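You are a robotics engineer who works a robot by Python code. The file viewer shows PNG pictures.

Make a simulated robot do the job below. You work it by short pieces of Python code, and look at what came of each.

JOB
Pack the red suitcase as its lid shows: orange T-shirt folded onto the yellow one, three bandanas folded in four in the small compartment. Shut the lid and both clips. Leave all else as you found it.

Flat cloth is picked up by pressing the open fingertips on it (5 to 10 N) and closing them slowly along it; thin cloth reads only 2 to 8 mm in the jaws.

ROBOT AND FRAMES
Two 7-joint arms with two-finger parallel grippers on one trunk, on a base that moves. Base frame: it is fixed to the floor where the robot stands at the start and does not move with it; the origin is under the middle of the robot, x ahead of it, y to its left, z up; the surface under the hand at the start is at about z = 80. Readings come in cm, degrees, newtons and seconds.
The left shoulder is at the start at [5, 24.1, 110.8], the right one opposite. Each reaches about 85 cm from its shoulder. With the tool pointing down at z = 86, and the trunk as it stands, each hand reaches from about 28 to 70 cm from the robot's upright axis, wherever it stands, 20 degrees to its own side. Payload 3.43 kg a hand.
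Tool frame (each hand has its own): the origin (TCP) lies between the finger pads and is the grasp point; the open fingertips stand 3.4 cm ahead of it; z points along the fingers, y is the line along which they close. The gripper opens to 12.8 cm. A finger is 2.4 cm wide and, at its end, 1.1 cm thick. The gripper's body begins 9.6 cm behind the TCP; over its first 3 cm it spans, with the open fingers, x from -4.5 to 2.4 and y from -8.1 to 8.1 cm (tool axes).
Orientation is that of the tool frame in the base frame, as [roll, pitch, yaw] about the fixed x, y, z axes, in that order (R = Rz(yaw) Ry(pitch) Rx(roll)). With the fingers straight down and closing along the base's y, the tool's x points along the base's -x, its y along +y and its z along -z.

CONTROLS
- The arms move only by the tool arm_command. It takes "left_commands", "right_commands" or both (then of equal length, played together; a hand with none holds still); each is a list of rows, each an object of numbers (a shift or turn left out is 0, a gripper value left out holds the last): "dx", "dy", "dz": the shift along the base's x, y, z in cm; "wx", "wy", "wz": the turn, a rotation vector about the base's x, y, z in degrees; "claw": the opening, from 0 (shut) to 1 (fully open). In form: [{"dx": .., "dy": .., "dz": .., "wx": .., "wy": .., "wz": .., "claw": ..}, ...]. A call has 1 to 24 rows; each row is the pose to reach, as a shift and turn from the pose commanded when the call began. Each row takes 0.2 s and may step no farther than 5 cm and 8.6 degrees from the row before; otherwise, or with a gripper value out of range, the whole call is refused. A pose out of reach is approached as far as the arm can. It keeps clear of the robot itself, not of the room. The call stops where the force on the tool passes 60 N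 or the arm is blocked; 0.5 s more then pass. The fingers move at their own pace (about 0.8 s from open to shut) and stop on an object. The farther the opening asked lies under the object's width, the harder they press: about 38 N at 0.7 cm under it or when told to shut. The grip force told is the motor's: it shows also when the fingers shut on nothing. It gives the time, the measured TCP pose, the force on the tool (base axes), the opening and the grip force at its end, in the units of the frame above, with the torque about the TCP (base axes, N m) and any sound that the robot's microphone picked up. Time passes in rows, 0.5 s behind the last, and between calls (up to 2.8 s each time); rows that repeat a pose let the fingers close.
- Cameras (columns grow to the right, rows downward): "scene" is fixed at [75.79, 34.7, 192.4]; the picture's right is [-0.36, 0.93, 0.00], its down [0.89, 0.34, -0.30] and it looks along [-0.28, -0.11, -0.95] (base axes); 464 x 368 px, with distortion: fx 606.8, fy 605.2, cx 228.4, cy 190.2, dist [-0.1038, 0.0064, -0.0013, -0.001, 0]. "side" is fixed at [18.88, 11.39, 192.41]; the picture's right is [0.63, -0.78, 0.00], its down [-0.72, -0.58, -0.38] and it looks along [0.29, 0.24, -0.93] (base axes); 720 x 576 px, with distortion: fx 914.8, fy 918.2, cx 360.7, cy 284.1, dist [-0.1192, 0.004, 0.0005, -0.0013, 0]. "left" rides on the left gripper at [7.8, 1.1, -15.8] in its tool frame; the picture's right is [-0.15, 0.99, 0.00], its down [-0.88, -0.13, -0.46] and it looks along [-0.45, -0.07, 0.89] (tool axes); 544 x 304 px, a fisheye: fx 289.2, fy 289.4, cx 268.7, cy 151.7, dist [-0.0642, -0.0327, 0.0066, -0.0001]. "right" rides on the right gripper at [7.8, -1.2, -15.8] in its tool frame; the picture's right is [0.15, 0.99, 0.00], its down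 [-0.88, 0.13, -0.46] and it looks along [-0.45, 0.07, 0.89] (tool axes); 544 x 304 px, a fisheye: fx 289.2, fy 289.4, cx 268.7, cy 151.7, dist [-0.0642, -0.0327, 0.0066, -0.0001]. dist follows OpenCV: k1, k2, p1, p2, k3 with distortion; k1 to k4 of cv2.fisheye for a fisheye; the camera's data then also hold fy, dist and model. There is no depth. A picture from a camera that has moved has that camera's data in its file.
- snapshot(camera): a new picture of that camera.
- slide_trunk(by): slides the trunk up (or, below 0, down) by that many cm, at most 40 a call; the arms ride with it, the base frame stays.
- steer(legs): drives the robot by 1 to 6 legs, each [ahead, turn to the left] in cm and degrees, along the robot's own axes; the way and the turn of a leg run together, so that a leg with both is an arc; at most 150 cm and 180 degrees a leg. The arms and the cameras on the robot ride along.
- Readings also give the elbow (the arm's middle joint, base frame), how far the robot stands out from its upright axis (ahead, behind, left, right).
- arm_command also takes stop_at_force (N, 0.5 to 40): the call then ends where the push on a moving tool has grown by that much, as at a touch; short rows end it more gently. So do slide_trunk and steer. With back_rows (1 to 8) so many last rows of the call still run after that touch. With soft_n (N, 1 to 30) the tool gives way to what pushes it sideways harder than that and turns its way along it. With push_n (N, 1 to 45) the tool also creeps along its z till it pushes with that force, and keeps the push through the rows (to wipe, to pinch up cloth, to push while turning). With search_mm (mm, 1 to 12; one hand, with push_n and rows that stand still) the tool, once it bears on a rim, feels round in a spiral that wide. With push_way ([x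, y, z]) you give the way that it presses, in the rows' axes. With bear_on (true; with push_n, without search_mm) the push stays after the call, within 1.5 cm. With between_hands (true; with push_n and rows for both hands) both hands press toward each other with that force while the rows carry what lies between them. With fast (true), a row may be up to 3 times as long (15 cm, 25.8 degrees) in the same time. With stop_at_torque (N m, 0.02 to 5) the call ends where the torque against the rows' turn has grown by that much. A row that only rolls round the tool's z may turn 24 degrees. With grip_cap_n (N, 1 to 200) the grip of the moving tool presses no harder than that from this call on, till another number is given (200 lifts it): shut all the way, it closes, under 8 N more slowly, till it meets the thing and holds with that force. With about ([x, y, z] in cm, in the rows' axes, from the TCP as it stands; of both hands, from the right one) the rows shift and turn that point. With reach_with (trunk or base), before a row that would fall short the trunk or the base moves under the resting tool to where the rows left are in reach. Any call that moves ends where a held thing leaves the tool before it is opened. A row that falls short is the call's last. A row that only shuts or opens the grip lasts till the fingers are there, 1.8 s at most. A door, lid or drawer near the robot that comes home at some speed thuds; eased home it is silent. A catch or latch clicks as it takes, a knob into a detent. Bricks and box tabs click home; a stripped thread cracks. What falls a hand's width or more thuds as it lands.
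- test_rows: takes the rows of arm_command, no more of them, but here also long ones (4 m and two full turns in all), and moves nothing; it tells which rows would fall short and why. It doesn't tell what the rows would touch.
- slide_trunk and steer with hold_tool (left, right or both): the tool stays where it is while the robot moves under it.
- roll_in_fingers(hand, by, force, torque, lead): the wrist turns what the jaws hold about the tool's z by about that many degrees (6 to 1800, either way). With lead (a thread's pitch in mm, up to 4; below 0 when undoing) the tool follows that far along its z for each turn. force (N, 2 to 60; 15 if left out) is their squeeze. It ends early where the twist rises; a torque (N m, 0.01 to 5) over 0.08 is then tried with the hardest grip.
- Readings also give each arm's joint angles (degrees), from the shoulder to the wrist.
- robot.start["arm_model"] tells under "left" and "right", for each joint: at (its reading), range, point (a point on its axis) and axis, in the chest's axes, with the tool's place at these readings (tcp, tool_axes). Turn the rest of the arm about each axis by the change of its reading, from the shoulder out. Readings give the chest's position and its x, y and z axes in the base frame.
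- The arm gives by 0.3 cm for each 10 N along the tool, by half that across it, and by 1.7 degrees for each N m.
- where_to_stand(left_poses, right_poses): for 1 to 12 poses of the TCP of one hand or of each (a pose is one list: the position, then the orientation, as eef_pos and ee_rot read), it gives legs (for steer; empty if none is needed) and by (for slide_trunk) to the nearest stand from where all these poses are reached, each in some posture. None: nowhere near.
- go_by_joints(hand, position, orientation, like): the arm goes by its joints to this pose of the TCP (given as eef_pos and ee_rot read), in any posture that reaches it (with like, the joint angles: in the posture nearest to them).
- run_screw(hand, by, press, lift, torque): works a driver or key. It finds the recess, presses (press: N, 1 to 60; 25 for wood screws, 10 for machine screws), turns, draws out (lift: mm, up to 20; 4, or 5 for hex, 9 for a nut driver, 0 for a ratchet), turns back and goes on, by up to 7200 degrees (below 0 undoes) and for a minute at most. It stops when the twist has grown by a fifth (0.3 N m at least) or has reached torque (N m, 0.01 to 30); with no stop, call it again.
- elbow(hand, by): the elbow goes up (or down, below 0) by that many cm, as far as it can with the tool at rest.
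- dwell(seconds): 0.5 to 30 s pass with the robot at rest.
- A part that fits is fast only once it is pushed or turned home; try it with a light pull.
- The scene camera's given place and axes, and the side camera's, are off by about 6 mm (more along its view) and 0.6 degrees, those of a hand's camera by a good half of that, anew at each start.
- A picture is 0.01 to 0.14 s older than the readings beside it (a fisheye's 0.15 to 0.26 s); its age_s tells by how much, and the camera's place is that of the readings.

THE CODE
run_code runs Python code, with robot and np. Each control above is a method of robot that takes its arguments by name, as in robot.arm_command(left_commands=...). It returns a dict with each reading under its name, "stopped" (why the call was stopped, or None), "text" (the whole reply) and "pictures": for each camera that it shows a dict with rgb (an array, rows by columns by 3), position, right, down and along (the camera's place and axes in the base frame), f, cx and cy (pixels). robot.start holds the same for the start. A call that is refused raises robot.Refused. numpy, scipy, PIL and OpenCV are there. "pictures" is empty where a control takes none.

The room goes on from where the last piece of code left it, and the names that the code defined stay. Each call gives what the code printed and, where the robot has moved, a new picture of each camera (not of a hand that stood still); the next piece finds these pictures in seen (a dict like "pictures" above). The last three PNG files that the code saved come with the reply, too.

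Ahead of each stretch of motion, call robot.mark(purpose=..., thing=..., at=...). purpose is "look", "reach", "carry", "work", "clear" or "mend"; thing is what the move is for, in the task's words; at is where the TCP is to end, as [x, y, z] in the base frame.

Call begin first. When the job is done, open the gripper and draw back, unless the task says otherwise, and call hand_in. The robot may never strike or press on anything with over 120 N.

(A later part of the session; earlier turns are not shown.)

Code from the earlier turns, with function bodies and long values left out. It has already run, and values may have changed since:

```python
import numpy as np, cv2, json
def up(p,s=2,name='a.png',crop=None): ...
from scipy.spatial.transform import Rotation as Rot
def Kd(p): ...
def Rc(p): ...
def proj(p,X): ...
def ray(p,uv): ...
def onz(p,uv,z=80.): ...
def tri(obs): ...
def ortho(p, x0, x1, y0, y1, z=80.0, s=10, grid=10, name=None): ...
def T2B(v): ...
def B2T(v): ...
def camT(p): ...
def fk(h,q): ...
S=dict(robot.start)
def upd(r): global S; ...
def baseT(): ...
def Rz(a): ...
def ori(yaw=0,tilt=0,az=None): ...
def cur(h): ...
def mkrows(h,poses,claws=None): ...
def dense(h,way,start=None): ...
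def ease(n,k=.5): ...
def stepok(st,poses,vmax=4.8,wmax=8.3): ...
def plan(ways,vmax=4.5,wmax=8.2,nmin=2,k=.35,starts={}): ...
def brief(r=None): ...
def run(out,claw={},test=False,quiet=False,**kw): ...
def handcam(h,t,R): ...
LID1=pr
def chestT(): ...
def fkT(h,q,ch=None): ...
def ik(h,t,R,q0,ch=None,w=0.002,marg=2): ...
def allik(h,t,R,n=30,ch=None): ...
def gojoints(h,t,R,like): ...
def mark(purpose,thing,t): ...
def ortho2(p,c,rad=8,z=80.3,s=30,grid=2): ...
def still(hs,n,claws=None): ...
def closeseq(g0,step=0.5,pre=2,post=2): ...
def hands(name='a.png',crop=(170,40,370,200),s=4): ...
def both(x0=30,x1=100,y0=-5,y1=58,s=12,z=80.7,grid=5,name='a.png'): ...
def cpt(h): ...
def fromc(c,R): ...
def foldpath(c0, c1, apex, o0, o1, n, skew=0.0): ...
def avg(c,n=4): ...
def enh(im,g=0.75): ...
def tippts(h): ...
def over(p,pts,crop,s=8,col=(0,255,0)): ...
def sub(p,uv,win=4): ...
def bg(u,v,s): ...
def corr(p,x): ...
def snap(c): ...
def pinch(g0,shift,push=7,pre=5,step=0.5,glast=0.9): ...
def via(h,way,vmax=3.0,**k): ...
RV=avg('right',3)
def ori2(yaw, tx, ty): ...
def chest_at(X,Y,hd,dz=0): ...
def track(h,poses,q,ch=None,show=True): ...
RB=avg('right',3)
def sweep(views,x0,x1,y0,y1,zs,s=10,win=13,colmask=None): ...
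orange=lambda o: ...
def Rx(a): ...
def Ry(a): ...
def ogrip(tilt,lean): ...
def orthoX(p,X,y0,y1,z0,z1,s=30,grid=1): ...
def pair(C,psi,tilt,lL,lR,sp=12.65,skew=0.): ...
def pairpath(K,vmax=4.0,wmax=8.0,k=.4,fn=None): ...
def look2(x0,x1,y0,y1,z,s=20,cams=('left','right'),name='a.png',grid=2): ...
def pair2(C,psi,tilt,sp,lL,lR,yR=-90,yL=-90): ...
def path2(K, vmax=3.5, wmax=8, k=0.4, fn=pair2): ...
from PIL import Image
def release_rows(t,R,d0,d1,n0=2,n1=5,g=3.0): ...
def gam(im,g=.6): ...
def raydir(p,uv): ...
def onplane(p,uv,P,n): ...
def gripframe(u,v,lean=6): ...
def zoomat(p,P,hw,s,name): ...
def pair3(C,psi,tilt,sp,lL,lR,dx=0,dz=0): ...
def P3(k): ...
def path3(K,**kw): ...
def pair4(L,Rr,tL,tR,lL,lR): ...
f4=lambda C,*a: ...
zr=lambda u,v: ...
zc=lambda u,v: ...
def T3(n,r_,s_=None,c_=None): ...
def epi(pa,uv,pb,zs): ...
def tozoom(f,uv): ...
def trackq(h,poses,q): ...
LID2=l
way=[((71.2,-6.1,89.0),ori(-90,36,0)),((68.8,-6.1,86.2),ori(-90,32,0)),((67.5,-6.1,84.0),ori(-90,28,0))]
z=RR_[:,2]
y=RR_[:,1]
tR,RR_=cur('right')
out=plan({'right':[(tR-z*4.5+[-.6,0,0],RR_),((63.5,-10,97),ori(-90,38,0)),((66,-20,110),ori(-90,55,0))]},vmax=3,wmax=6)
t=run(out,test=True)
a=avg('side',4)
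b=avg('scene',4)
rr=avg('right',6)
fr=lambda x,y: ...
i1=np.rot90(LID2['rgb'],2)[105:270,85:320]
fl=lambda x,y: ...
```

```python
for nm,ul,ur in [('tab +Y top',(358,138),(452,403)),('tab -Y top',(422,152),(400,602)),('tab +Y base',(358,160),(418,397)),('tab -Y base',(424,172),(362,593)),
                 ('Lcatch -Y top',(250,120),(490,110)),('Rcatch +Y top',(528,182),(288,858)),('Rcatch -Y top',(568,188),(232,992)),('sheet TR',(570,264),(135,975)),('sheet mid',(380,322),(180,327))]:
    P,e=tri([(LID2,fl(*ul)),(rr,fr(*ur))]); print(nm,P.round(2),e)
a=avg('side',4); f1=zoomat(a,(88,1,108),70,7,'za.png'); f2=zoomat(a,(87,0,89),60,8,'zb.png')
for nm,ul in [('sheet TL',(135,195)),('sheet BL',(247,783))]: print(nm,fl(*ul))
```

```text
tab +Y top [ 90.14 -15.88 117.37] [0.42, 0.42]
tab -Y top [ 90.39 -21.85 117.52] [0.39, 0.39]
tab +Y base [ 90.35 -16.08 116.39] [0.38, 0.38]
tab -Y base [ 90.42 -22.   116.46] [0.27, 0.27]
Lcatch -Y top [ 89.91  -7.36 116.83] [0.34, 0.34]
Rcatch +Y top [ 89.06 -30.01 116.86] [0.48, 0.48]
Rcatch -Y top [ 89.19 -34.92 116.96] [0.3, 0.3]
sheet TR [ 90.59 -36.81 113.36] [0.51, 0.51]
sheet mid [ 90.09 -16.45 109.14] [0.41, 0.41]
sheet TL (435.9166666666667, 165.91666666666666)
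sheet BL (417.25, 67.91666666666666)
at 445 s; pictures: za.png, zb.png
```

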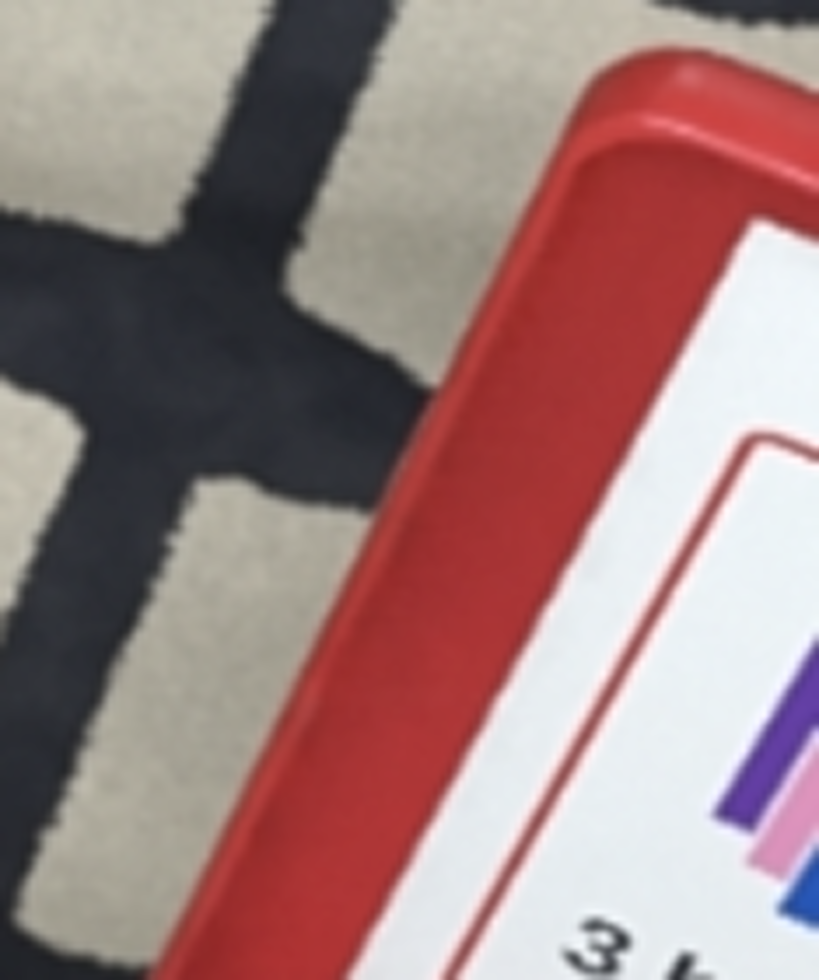

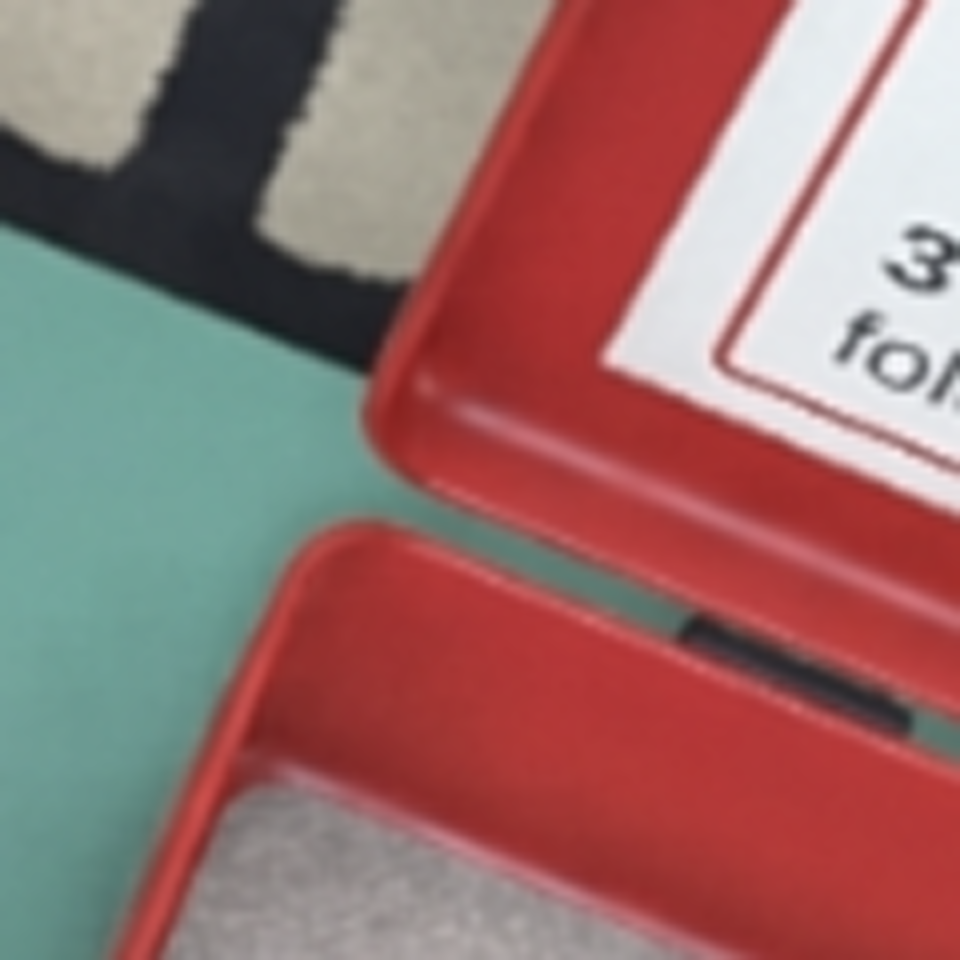

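```python
Image.fromarray(gam(cv2.resize(rr['rgb'][0:200,190:300],None,fx=6,fy=6,interpolation=cv2.INTER_CUBIC),.8)).save('l.png'); fr2=lambda x,y:(190+(x+.5)/6-.5,(y+.5)/6-.5)
for nm in ['LID1','RB','RV','V1','P0c']:
    p=globals()[nm]
    if 'rgb' in p: print(nm,p['rgb'].shape,np.round(p['position'],1),np.round(p['along'],2))
    else: print(nm,type(p),[k for k in p] if hasattr(p,'keys') else len(p))
Image.fromarray(np.vstack([np.hstack([LID1['rgb'],RB['rgb']]),np.hstack([RV['rgb'],rr['rgb']])])).save('a.png') if all('rgb' in p and p['rgb'].shape==rr['rgb'].shape for p in (LID1,RB,RV)) else None
```

```text
LID1 (304, 544, 3) [ 53.    2.3 104.1] [ 0.92 -0.39  0.08]
RB (304, 544, 3) [ 32.5 -19.7 114.9] [ 0.46 -0.04 -0.89]
RV (304, 544, 3) [ 40.  -14.9 114.9] [ 0.46  0.07 -0.89]
V1 <class 'list'> 3
P0c <class 'dict'> ['scene', 'right', 'left', 'side']
at 445 s; pictures: l.png, a.png
```

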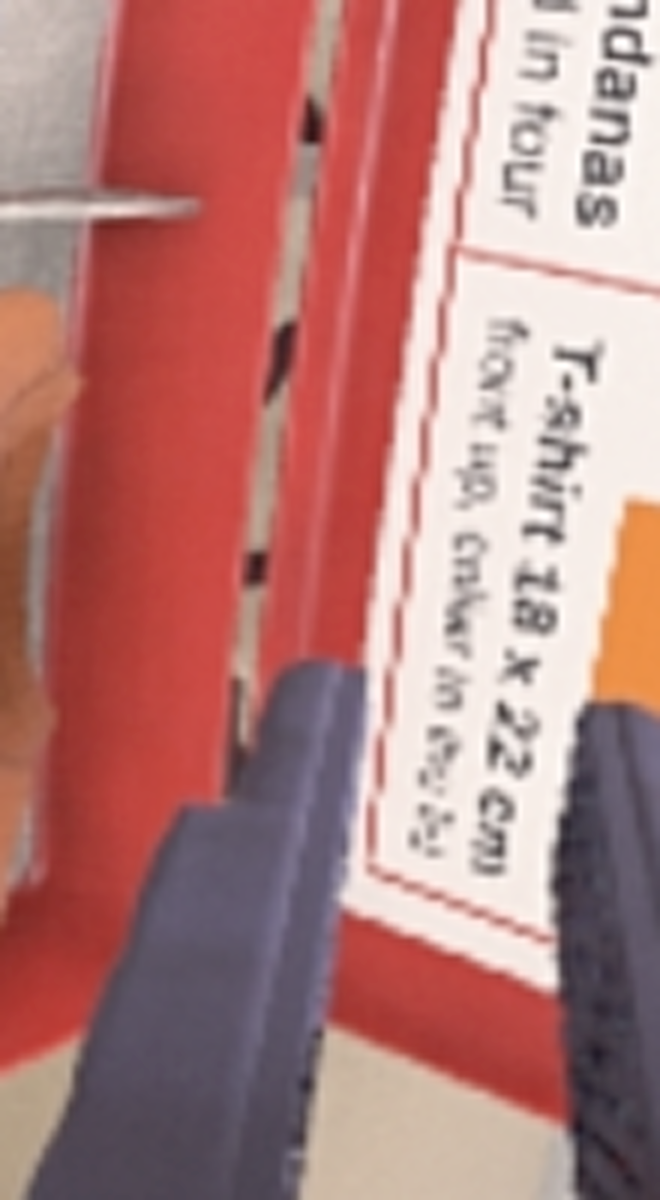

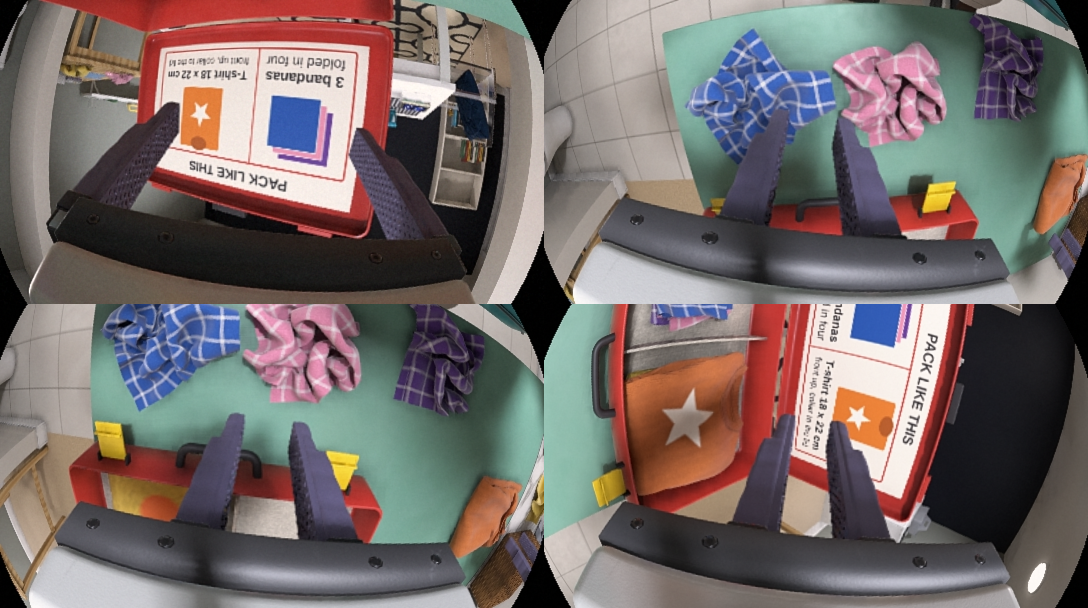

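```python
TL,e=tri([(a,f1(757,218)),(LID2,fl(135,195)),(LID1,(351,212))]); print('TL',TL.round(2),e)
BL,e=tri([(a,f2(602,360)),(LID2,fl(247,783)),(LID1,(366,55))]); print('BL',BL.round(2),e)
print('lid angle',np.degrees(np.arctan2(TL[2]-BL[2],-(TL[0]-BL[0]))))
# lines parallel to Y: intersect the planes of two cameras in the XZ plane
def xz(obs):
    A=[];B=[]
    for p,uv in obs:
        o,d=raydir(p,uv); n=np.array([d[2],-d[0]]); n/=np.linalg.norm(n); A.append(n); B.append(n@np.array([o[0],o[2]]))
    x=np.linalg.lstsq(np.array(A),np.array(B),rcond=None)[0]; return x.round(2),(np.array(A)@x-B).round(2)
print('base back rim outer',xz([(a,f2(560,580)),(LID2,fl(420,823)),(rr,fr2(252,480))]))
print('lid back rim',xz([(a,f2(560,545)),(LID2,fl(420,808)),(rr,fr2(276,480))]))
print('lid top rim edge',xz([(a,f1(760,160)),(LID2,fl(300,142)),(rr,fr(437,240))]))
print('sheet top',xz([(a,f1(800,235)),(LID2,fl(300,220)),(rr,fr(335,240))]))
o,d=raydir(a,f1(790,85)); print('lid top back silhouette',[(o+d*(z-o[2])/d[2]).round(2) for z in (115,115.5,116)])
o,d=raydir(a,f2(800,675)); print('hinge',[(o+d*(z-o[2])/d[2]).round(2) for z in (87.5,88,88.5)])
b=avg('scene',3); fb=zoomat(b,(58,-5,87),40,12,'zb.png'); f3=zoomat(a,(58,-5,87),55,9,'za.png')
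```

```text
TL [ 90.75  -0.78 113.17] [0.08, 0.28, 0.29]
BL [88.47 -1.02 91.96] [0.42, 0.81, 1.11]
lid angle 96.13159202336358
base back rim outer (array([86.63, 88.17]), array([-0.21, -0.15,  0.34]))
lid back rim (array([86.96, 88.69]), array([-0.25, -0.19,  0.42]))
lid top rim edge (array([ 89.38, 116.1 ]), array([-0.13,  0.2 ,  0.27]))
sheet top (array([ 90.87, 113.14]), array([-0.08,  0.11,  0.16]))
lid top back silhouette [array([ 91.78,  -0.45, 115.  ]), array([ 91.33,  -0.4 , 115.5 ]), array([ 90.87,  -0.35, 116.  ])]
hinge [array([86.91, -5.96, 87.5 ]), array([86.6 , -5.89, 88.  ]), array([86.28, -5.83, 88.5 ])]
at 445 s; pictures: zb.png, za.png
```

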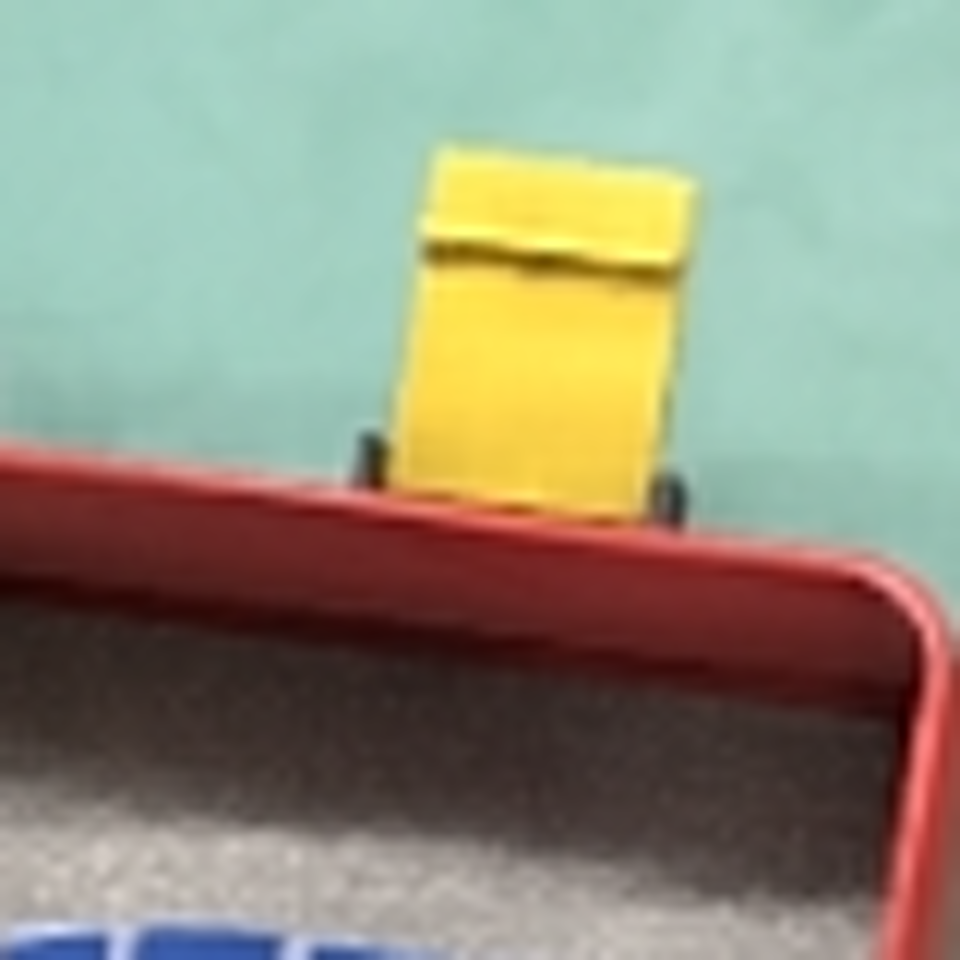

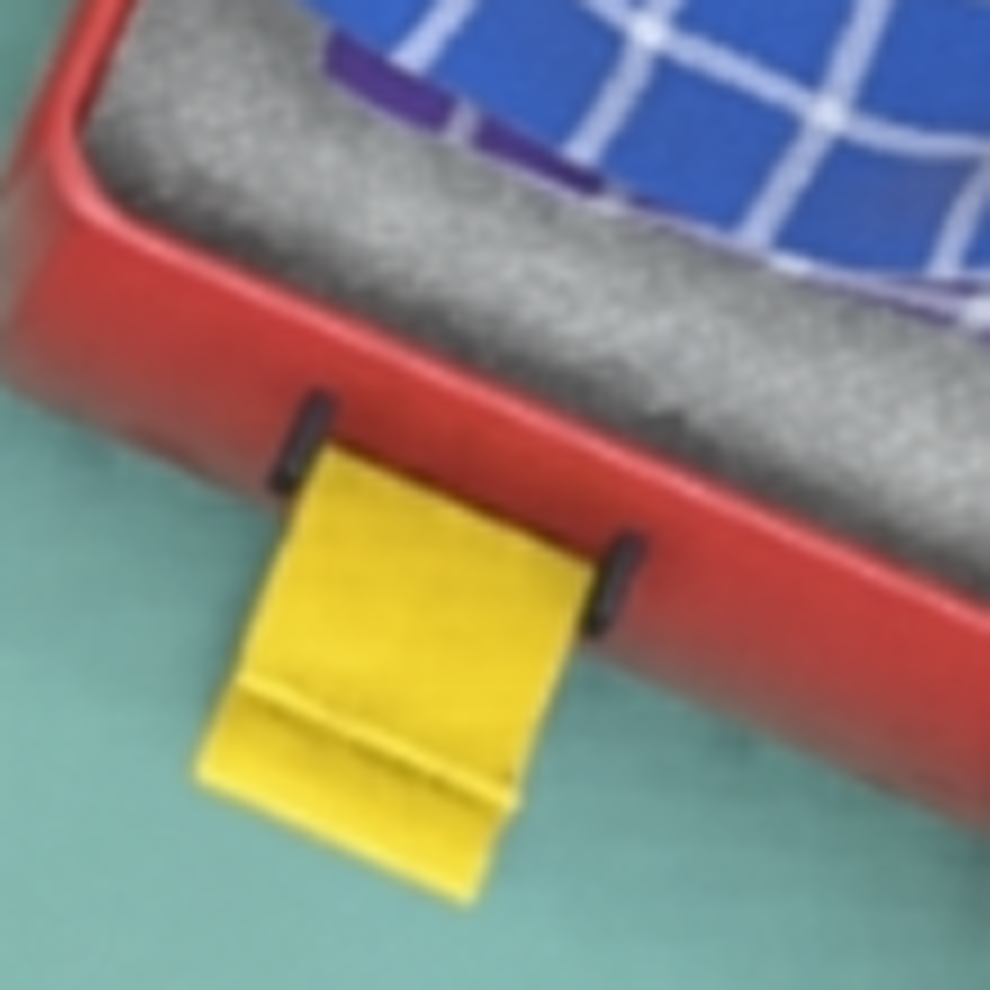

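```python
print('front rim outer',xz([(a,f3(495,405)),(b,fb(500,498))]))
print('front rim inner',xz([(a,f3(495,380)),(b,fb(500,522))]))
for nm,ua,ub in [('clip tip +Y',(195,775),(697,178)),('clip tip -Y',(470,905),(440,147)),('rib top +Y',(240,680),(685,258)),('rib top -Y',(520,803),(422,232)),('lug +Y out',(285,485),(675,478)),('lug -Y out',(597,630),(372,437))]:
    P,e=tri([(a,f3(*ua)),(b,fb(*ub))]); print(nm,P.round(2),e)
HX,HZ=86.6,88.0
def lidpt(th,r,n):
    th=np.radians(th); return np.array([HX-r*np.cos(th)+n*np.sin(th),HZ+r*np.sin(th)+n*np.cos(th)])
def lidpose(th,pitch,depth=1.6,gap=3.4,r=28.0,n=0.,Y=-19.0):
    # the lower finger's inner face lies on the lid point (r,n), which is `depth` behind the fingertip
    P=lidpt(th,r,n); p=np.radians(pitch); zf=np.array([np.cos(p),-np.sin(p)]); yf=np.array([np.sin(p),np.cos(p)])
    T=P+zf*depth+yf*gap/2; return np.array([T[0],Y,T[1]]),ori(-90,90-pitch,0)
print(lidpt(96,28,0),lidpt(96,29.5,.8))
for pitch in (40,35,30,25):
    t_,R_=lidpose(96,pitch); print(pitch,t_.round(1),np.linalg.norm(t_-27*R_[:,2]-[13,-14,110.8]).round(1),ik('right',t_,R_,np.array(S['right_joint angles']))[1].round(2))
print(baseT(),S['chest_pos'] if 'chest_pos' in S else [k for k in S if 'chest' in k])
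```

```text
front rim outer (array([58.56, 88.67]), array([0., 0.]))
front rim inner (array([58.91, 88.6 ]), array([ 0., -0.]))
clip tip +Y [52.84 -2.68 86.78] [0.04, 0.04]
clip tip -Y [52.82 -6.64 86.66] [0.01, 0.01]
rib top +Y [54.19 -2.66 87.04] [0.1, 0.1]
rib top -Y [54.26 -6.67 86.96] [0.07, 0.07]
lug +Y out [57.31 -2.4  85.89] [0.05, 0.05]
lug -Y out [57.26 -7.   85.9 ] [0.01, 0.01]
[ 89.52679697 115.84661307] [ 90.47920718 117.25477314]
40 [ 91.8 -19.  116.1] 62.6 1.37
35 [ 91.8 -19.  116.3] 60.7 0.03
30 [ 91.8 -19.  116.5] 58.8 0.01
25 [ 91.7 -19.  116.7] 57.1 0.0
[10.36289467 10.51487585 -6.1       ] ['chest position', 'chest axes']
at 445 s; pictures: none, as the robot has not moved
```

```python
HX,HZ=86.6,88.3
from matplotlib.path import Path as MP
```

```text
Traceback (most recent call last):
  File "code191", line 2, in <module>
    from matplotlib.path import Path as MP
ModuleNotFoundError: No module named 'matplotlib'
at 445 s; pictures: none, as the robot has not moved
```

```python
def inpoly(P,Q):   # points P in convex polygon Q
    Q=np.array(Q); E=np.roll(Q,-1,0)-Q; c=E[None,:,0]*(P[:,None,1]-Q[None,:,1])-E[None,:,1]*(P[:,None,0]-Q[None,:,0]); return (c>0).all(1)|(c<0).all(1)
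def boxpts(r0,r1,n0,n1,d=.08):
    r=np.arange(r0,r1+1e-6,d); n=np.arange(n0,n1+1e-6,d)
    return np.vstack([np.c_[r,r*0+n0],np.c_[r,r*0+n1],np.c_[n*0+r0,n],np.c_[n*0+r1,n]])
LP=np.vstack([boxpts(27.6,28.0,0,2.0),boxpts(18,28.0,1.6,2.0),boxpts(28,29.55,.7,1.2)])
def lidP(th,dx=0,dz=0):
    t=np.radians(th); return np.c_[HX+dx-LP[:,0]*np.cos(t)+LP[:,1]*np.sin(t),HZ+dz+LP[:,0]*np.sin(t)+LP[:,1]*np.cos(t)]
def fpolys(tip,pitch,gap):
    p=np.radians(pitch); zf=np.array([np.cos(p),-np.sin(p)]); yf=np.array([np.sin(p),np.cos(p)]); T=np.array([tip[0],tip[2]]); out=[]
    for sg in(-1,1):
        f=lambda s,w:T-zf*s+yf*sg*(gap/2+w)
        out.append([[f(0,0),f(3.4,0),f(3.4,1.35),f(0,1.1)],[f(3.4,0),f(12,0),f(12,2.8),f(3.4,1.9)]])
    return out
def free(tip,pitch,gap,dx=0,dz=0,ths=np.arange(0,97.1,.25)):
    F=fpolys(tip,pitch,gap); s=''; ok=[]
    for th in ths:
        P=lidP(th,dx,dz); lo=any(inpoly(P,q).any() for q in F[0]); hi=any(inpoly(P,q).any() for q in F[1])
        s+='X' if lo and hi else 'l' if lo else 'u' if hi else '.'
    runs=[];i=0
    while i<len(s):
        j=i
        while j<len(s) and s[j]==s[i]: j+=1
        runs.append('%s%.1f-%.1f'%(s[i],ths[i],ths[j-1])); i=j
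    return ' '.join(runs)
def tippose(th,pitch,r,n,Y=-19.0):
    T=lidpt(th,r,n); return np.array([T[0],Y,T[1]]),ori(-90,90-pitch,0)
# keys: lid angle, finger pitch, tip radius, tip height over the rim plane, gap
KL=[(96,33,26.7,1.45,4.3),(85,33,26.7,1.55,4.2),(70,32,26.6,1.5,4.0),(55,30,26.4,1.4,3.8),(40,28,26.2,1.2,3.6),(25,26,26.2,1.0,3.6),(12,24,26.2,1.0,3.8)]
for th,p,r,n,g in KL:
    t_,R_=tippose(th,p,r,n); print(th,t_.round(1),free(t_,p,g))
```

```text
96 [ 90.8 -19.  114.7] .0.0-72.0 l72.2-93.2 .93.5-94.8 u95.0-97.0
85 [ 85.8 -19.  115. ] .0.0-66.8 l67.0-81.8 .82.0-85.2 u85.5-90.2 .90.5-97.0
70 [ 78.9 -19.  113.8] .0.0-56.5 l56.8-66.2 .66.5-71.0 u71.2-76.2 .76.5-97.0
55 [ 72.6 -19.  110.7] .0.0-44.2 l44.5-52.2 .52.5-56.5 u56.8-63.2 .63.5-97.0
40 [ 67.3 -19.  106.1] .0.0-31.0 l31.2-38.0 .38.2-41.2 u41.5-48.2 .48.5-97.0
25 [ 63.3 -19.  100.3] .0.0-16.5 l16.8-23.2 .23.5-26.5 u26.8-33.2 .33.5-97.0
12 [ 61.2 -19.   94.7] .0.0-3.5 l3.8-10.8 .11.0-13.8 u14.0-21.2 .21.5-97.0
at 445 s; pictures: none, as the robot has not moved
```

```python
ths=np.arange(0,104.1,.25)
for k in [(96.5,33,27.2,1.45,5.2),(96.5,33,27.0,1.3,5.4),(96,33,26.9,1.3,5.6),(94,33,26.3,1.3,5.2),(90,33,26.3,1.4,4.8),(85,33,26.4,1.5,4.4)]:
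    t_,R_=tippose(k[0],k[1],k[2],k[3]); print(k,t_.round(1),free(t_,k[1],k[4],ths=ths), '| wrist',np.linalg.norm(t_-27*R_[:,2]-[13,-14,110.8]).round(1))
for k in [(10,24,26.2,1.0,3.8),(9,24,27.4,1.0,3.8),(8,24,28.5,1.2,3.2),(4,24,28.5,1.2,3.2),(0,24,28.5,1.2,3.2)]:
    t_,R_=tippose(k[0],k[1],k[2],k[3]); F=fpolys(t_,k[1],k[4]); print(k,t_.round(1),free(t_,k[1],k[4]),'lower tip',np.round(F[0][0][0],2),np.round(F[0][0][3],2),'upper tip',np.round(F[1][0][0],2))
```

```text
(96.5, 33, 27.2, 1.45, 5.2) [ 91.1 -19.  115.2] .0.0-72.2 l72.5-93.2 .93.5-104.0 | wrist 58.9
(96.5, 33, 27.0, 1.3, 5.4) [ 90.9 -19.  115. ] .0.0-71.2 l71.5-92.8 .93.0-98.8 u99.0-100.0 .100.2-104.0 | wrist 58.7
(96, 33, 26.9, 1.3, 5.6) [ 90.7 -19.  114.9] .0.0-70.5 l70.8-92.2 .92.5-98.2 u98.5-99.5 .99.8-104.0 | wrist 58.4
(94, 33, 26.3, 1.3, 5.2) [ 89.7 -19.  114.4] .0.0-68.8 l69.0-90.0 .90.2-93.0 u93.2-98.5 .98.8-104.0 | wrist 57.3
(90, 33, 26.3, 1.4, 4.8) [ 88.  -19.  114.6] .0.0-67.5 l67.8-86.2 .86.5-89.0 u89.2-95.0 .95.2-104.0 | wrist 55.8
(85, 33, 26.4, 1.5, 4.4) [ 85.8 -19.  114.7] .0.0-65.8 l66.0-81.5 .81.8-84.5 u84.8-90.5 .90.8-104.0 | wrist 53.7
(10, 24, 26.2, 1.0, 3.8) [ 61.  -19.   93.8] .0.0-1.5 l1.8-8.8 .9.0-11.8 u12.0-19.5 .19.8-97.0 lower tip [60.2 92.1] [59.75 91.09] upper tip [61.74 95.57]
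(9, 24, 27.4, 1.0, 3.8) [ 59.7 -19.   93.6] .0.0-2.0 l2.2-7.2 .7.5-10.8 u11.0-17.8 .18.0-97.0 lower tip [58.92 91.84] [58.47 90.83] upper tip [60.47 95.31]
(8, 24, 28.5, 1.2, 3.2) [ 58.5 -19.   93.5] .0.0-2.8 l3.0-6.2 .6.5-10.8 u11.0-15.0 .15.2-97.0 lower tip [57.89 91.99] [57.45 90.99] upper tip [59.2  94.92]
(4, 24, 28.5, 1.2, 3.2) [ 58.3 -19.   91.5] l0.0-2.2 .2.5-5.5 u5.8-11.8 .12.0-97.0 lower tip [57.6  90.02] [57.15 89.02] upper tip [58.9  92.95]
(0, 24, 28.5, 1.2, 3.2) [ 58.1 -19.   89.5] .0.0-1.2 u1.5-7.8 .8.0-97.0 lower tip [57.45 88.04] [57.   87.03] upper tip [58.75 90.96]
at 445 s; pictures: none, as the robot has not moved
```

```python
RE=ori(-90,57,0); TE=np.array([90.8,-19.0,114.75])
out=plan({'right':[((76,-19.4,118),ori(-90,57,0)),(TE-6*RE[:,2],RE)]},vmax=3.2,wmax=6)
full=plan({'right':[((76,-19.4,118),ori(-90,57,0)),(TE-6*RE[:,2],RE),(TE,RE)]+[tippose(*k[:4]) for k in KL[1:]]+[tippose(0,24,28.5,1.2)]},vmax=4,wmax=6)
t=run(full,test=True)
if 'every row' in t['text']:
    mark('reach','lid of the suitcase',TE); r=run(out,claw={'right':5.6/12.8})
r2=avg('right',4); fz=zoomat(r2,(90,-19,116.5),70,7,'l.png'); Image.fromarray(gam(np.array(Image.open('l.png')),.7)).save('l.png')
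```

```text
25 rows: right hand would fall short: row 22, 23, 24 (row 22: joint 5 at its end (1 is at the shoulder); short by 2.2 cm and 0.0 degrees; another posture of the arm reaches the last pose; with reach_with the robot looks for a place from which the rows are in reach)
at 445 s; pictures: scene, side, l.png
```

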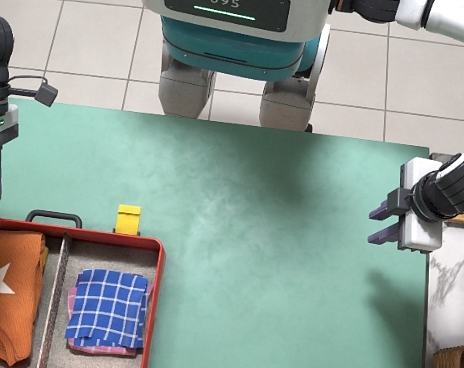

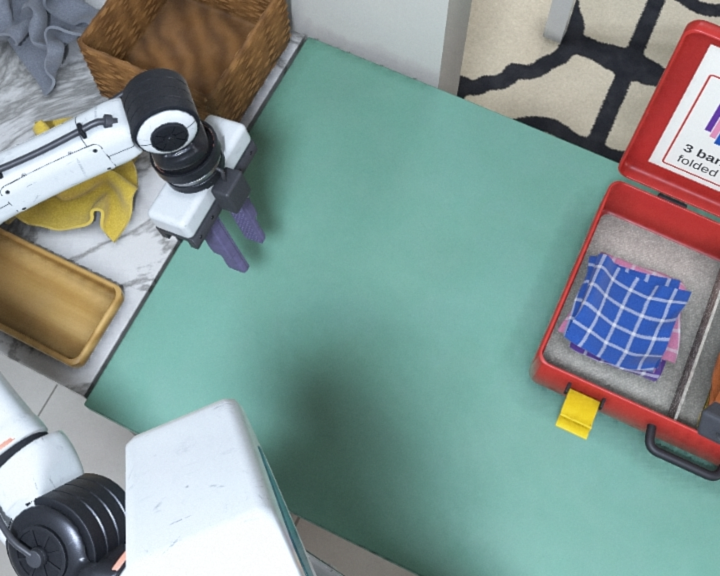

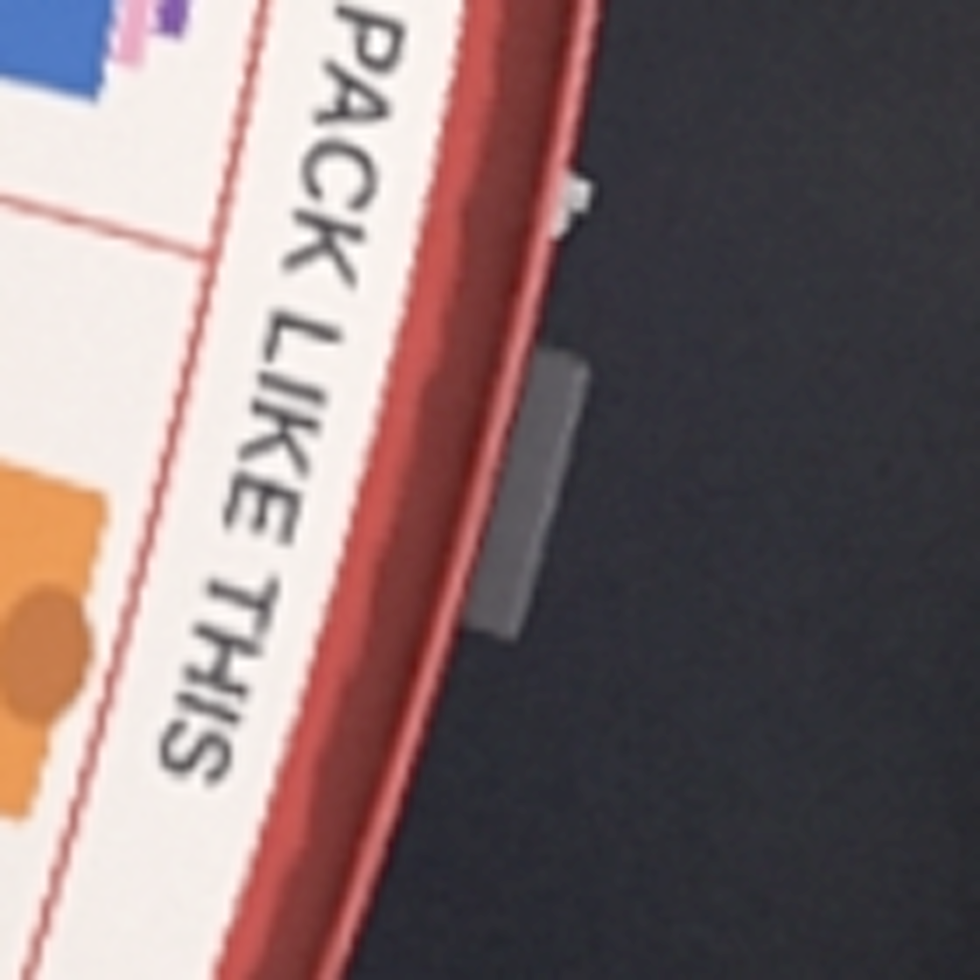

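```python
def tippose(th,pitch,r,n,az=0,Y=-19.0):
    T=lidpt(th,r,n); return np.array([T[0],Y,T[1]]),Rz(az)@ori(-90,90-pitch,0)
q0=np.array(S['right_joint angles'])
for pe,az in [(24,0),(32,0),(24,15),(30,12),(30,20)]:
    Ks=[(96,33,26.9,1.3,0),(70,33,26.6,1.5,az*.2),(40,(33+pe)/2,26.2,1.2,az*.6),(12,pe,26.2,1,az),(0,pe,28.5,1.2,az),(0,pe,33,2.2,az)]
    full=plan({'right':[(TE-6*RE[:,2],RE)]+[tippose(*k) for k in Ks]},vmax=4.4,wmax=6)
    print(pe,az); t=run(full,test=True)
    q,e=trackq('right',full['right'],q0); print(q.round(0),round(e,2), 'elbow',fkT('right',q)[2][3].round(0))
```

```text
24 0
26 rows: right hand would fall short: row 20, 21, 22, 23, 24 (row 20: joint 5 at its end (1 is at the shoulder); short by 1.8 cm and 0.0 degrees; the last pose is in reach with the trunk moved by 10.0 cm; with reach_with the robot looks for a place from which the rows are in reach)
[ -12.   19.    8.  142. -157.   61.  -86.] 3.92 elbow [  7. -24.  82.]
32 0
26 rows: right hand would fall short: row 23, 24 (row 23: joint 4, 5 at its end (1 is at the shoulder); short by 0.7 cm and 0.0 degrees; the last pose is in reach with the trunk moved by 10.0 cm; with reach_with the robot looks for a place from which the rows are in reach)
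[  60.   80.  -74.  142. -155.   56.  -18.] 3.59 elbow [ 16. -45. 108.]
24 15
26 rows: every row is in reach
[ -36.   71.   17.  142. -154.   31.  -46.] 0.8 elbow [  5. -43. 102.]
30 12
26 rows: right hand would fall short: row 24 (row 24: joint 4, 5 at its end (1 is at the shoulder); short by 1.1 cm and 0.0 degrees; the last pose is in reach with the trunk moved by 5.0 cm; with reach_with the robot looks for a place from which the rows are in reach)
[  65.   92.  -84.  142. -158.   34.  -24.] 1.55 elbow [ 10. -45. 111.]
30 20
26 rows: every row is in reach
[ 106.   96. -123.  141. -144.   28.  -44.] 0.0 elbow [  8. -45. 109.]
at 445 s; pictures: scene, side
```

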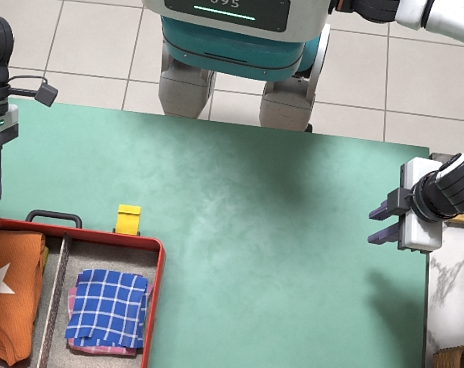

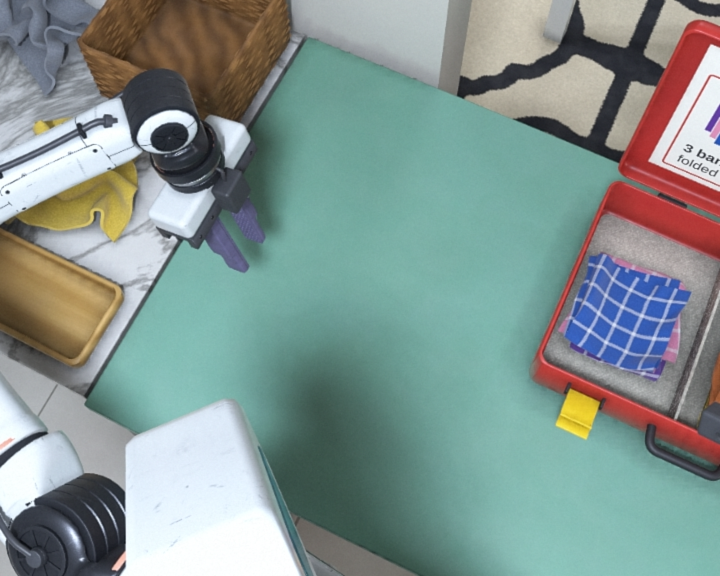

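```python
def tippose(th,pitch,r,n,az=0,Y=-19.0):
    T=lidpt(th,r,n); return np.array([T[0],Y,T[1]]),ori(-90,90-pitch,0)@Rot.from_euler('y',az,degrees=True).as_matrix()
print(tippose(0,26,28,1,20)[1].round(2))
Ks=[(96,33,26.9,1.3,0),(70,32,26.6,1.5,4),(40,29,26.3,1.2,12),(12,26,26.3,1,20),(0,26,28.8,1.2,20),(0,26,32,2.5,20)]
full=plan({'right':[(TE-6*RE[:,2],RE)]+[tippose(*k) for k in Ks]},vmax=4.4,wmax=6)
t=run(full,test=True)
if 'every row' in t['text']:
    out=plan({'right':[((76,-19.4,117.5),ori(-90,57,0)),(TE-6*RE[:,2],RE)]},vmax=3.2,wmax=6)
    mark('reach','lid of the suitcase',TE); r=run(out,claw={'right':5.6/12.8})
    r2=avg('right',4); fz=zoomat(r2,(90,-19,116.5),70,7,'l.png'); Image.fromarray(gam(np.array(Image.open('l.png')),.7)).save('l.png')
```

```text
[[-0.31  0.44  0.84]
 [ 0.94  0.    0.34]
 [ 0.15  0.9  -0.41]]
26 rows: every row is in reach
stopped: None | t 447.4
left tip [53.94 38.   95.02] tilt 12 az -90 y [1.   0.01 0.  ] F [-0.8 -0.5 -0.8] gap 2.97 grip 0.2 q [122.2, 72.8, -107.9, 108.8, 111.7, -91.3, -46.9]
right tip [ 85.73 -18.92 117.95] tilt 57 az 0 y [ 0.55 -0.    0.84] F [-2.7  0.  -1.1] gap 5.55 grip 0.0 q [121.8, 26.5, -108.1, 57.6, -89.3, 50.9, -60.6]
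right joints allow a turn about the tool's z of: [230.0, -110.0]
at 447 s; pictures: scene, right, side, l.png
```

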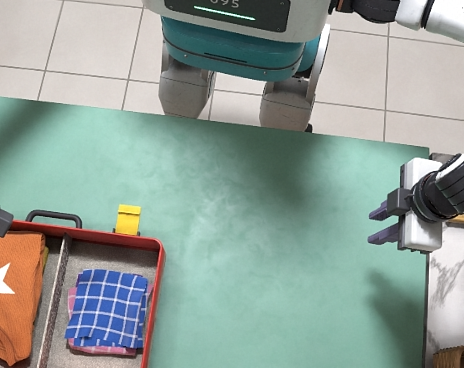

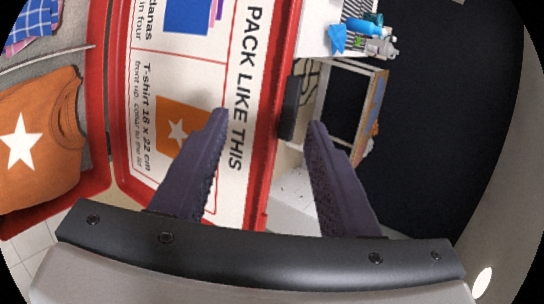

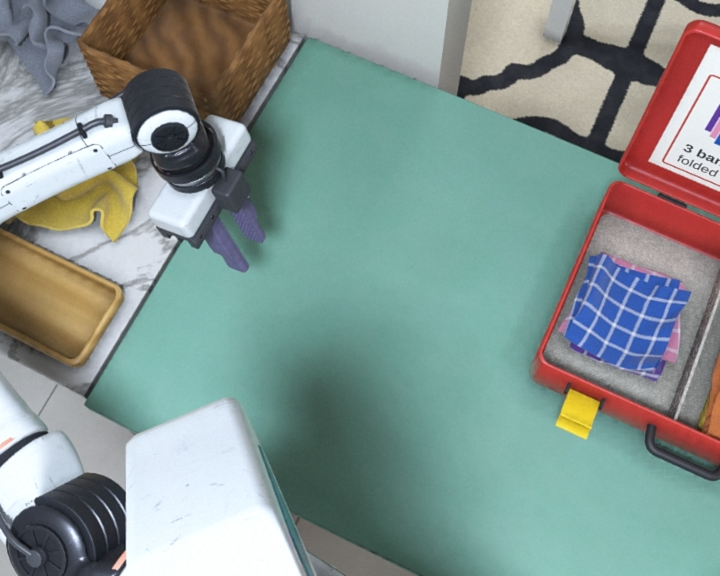

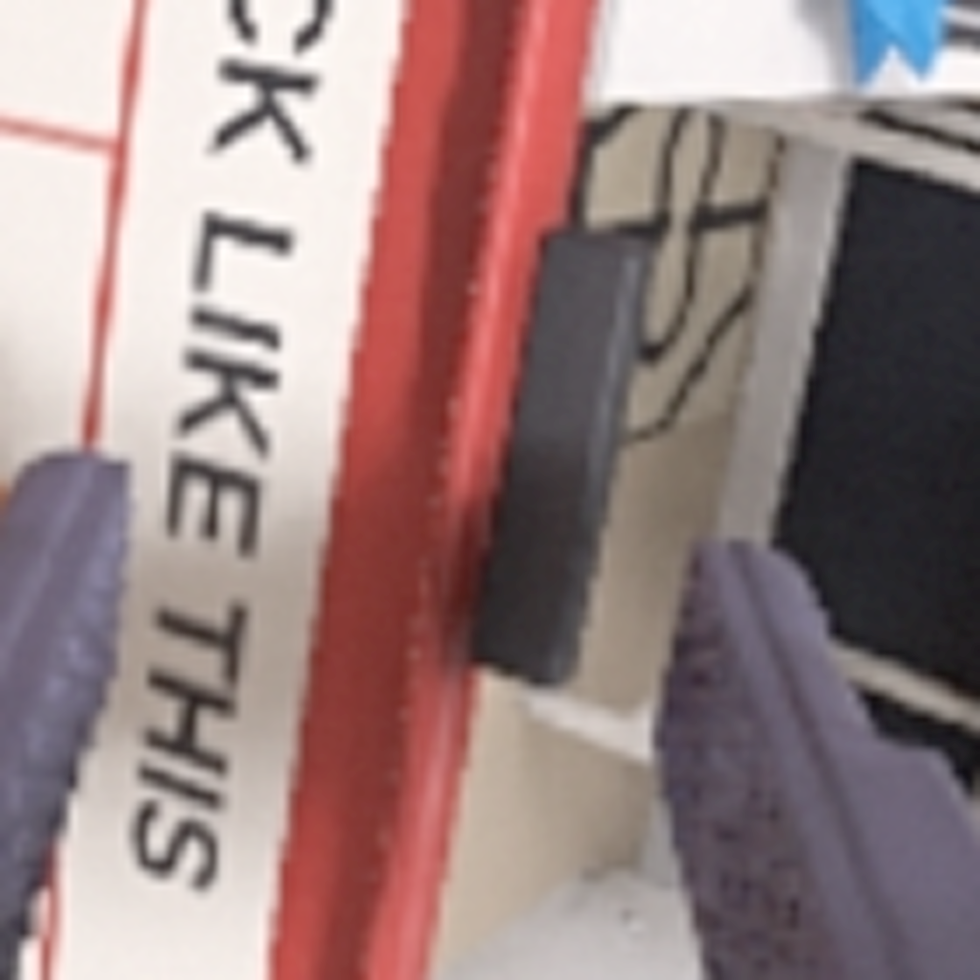

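```python
def torn(P):
    d=np.array([P[0]-HX,P[2]-HZ]); t=np.radians(95.7); return round(float(-d[0]*np.cos(t)+d[1]*np.sin(t)),2),round(float(d[0]*np.sin(t)+d[1]*np.cos(t)),2)
for nm,u1,u2 in [('tab +Y top front',(448,403),(632,238)),('tab -Y top front',(398,602),(545,685)),('sheet mid',(180,327),(115,152))]:
    P,e=tri([(rr,fr(*u1)),(r2,fz(*u2))]); print(nm,P.round(2),e,torn(P))
for nm,u1,u2 in [('rim outer',(418,380),(492,230)),('rim inner',(409,380),(480,230)),('sheet top',(312,380),(372,230))]:
    x,e=xz([(rr,fr(*u1)),(r2,fz(*u2))]); print(nm,x,torn([x[0],0,x[1]]))
for nm,u2 in [('tab base',(545,235)),('tab top back',(655,240)),('wall back',(577,200))]:
    o,d=raydir(r2,fz(*u2)); print(nm,[(torn(o+d*(z-o[2])/d[2])) for z in (115.5,116,116.5,117,117.5,118)])
```

```text
tab +Y top front [ 90.33 -15.66 117.61] [0.14, 0.14] (29.53, 0.81)
tab -Y top front [ 90.28 -21.51 117.72] [0.23, 0.23] (29.64, 0.74)
sheet mid [ 90.67 -16.35 109.39] [0.02, 0.02] (21.39, 1.96)
rim outer [ 88.4  116.81] (28.55, -1.04)
rim inner [ 88.59 116.55] (28.31, -0.83)
sheet top [ 91.12 113.51] (25.53, 1.99)
tab base [(27.61, 2.78), (28.02, 1.79), (28.42, 0.8), (28.82, -0.19), (29.23, -1.18), (29.63, -2.17)]
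tab top back [(27.95, 6.12), (28.34, 4.99), (28.73, 3.86), (29.11, 2.73), (29.5, 1.6), (29.89, 0.47)]
wall back [(27.68, 3.49), (28.08, 2.47), (28.48, 1.45), (28.89, 0.43), (29.29, -0.59), (29.69, -1.61)]
at 447 s; pictures: none, as the robot has not moved
```

```python
Yl=-18.7
K1=[(96,33,27.2,1.3,0,5.6),(94.3,33,26.5,1.3,0,5.3),(90,33,26.45,1.4,1,4.9),(82,33,26.6,1.5,2,4.5)]
way=[tippose(*k[:5],Y=Yl) for k in K1]
out=plan({'right':way},vmax=1.3,wmax=5,k=.2)
def gaps(out,way,gs,g0):
    P=np.array([p[0] for p in out]); idx=[int(np.argmin(np.linalg.norm(P-w[0],axis=1))) for w in way]
    return np.interp(np.arange(len(P)),[-1]+idx,[g0]+list(gs))/12.8
cl=gaps(out['right'],way,[k[5] for k in K1],5.6); print(np.round(cl*12.8,1))
mark('work','shut the lid',(58,Yl,89.5))
r=run(out,claw={'right':cl},stop_at_force=10)
r3=snap('right'); fz=zoomat(r3,cur('right')[0],70,7,'l.png'); Image.fromarray(gam(np.array(Image.open('l.png')),.7)).save('l.png')
```

```text
[5.6 5.6 5.6 5.6 5.6 5.6 5.6 5.6 5.3 5.2 5.  4.9 4.8 4.7 4.7 4.6 4.5]
stopped: None | t 452.9
left tip [53.89 38.   95.04] tilt 12 az -90 y [1.   0.01 0.  ] F [-1.2 -0.7 -1.4] gap 2.97 grip 0.0 q [122.2, 72.8, -107.8, 108.8, 111.8, -91.3, -46.9]
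right tip [ 84.38 -18.66 115.41] tilt 58 az 2 y [0.53 0.   0.85] F [2.1 0.1 7.6] gap 4.49 grip 2.9 q [122.7, 31.6, -111.6, 68.0, -92.9, 45.9, -53.9]
right joints allow a turn about the tool's z of: [220.0, -110.0]
at 453 s; pictures: scene, right, side, l.png
```

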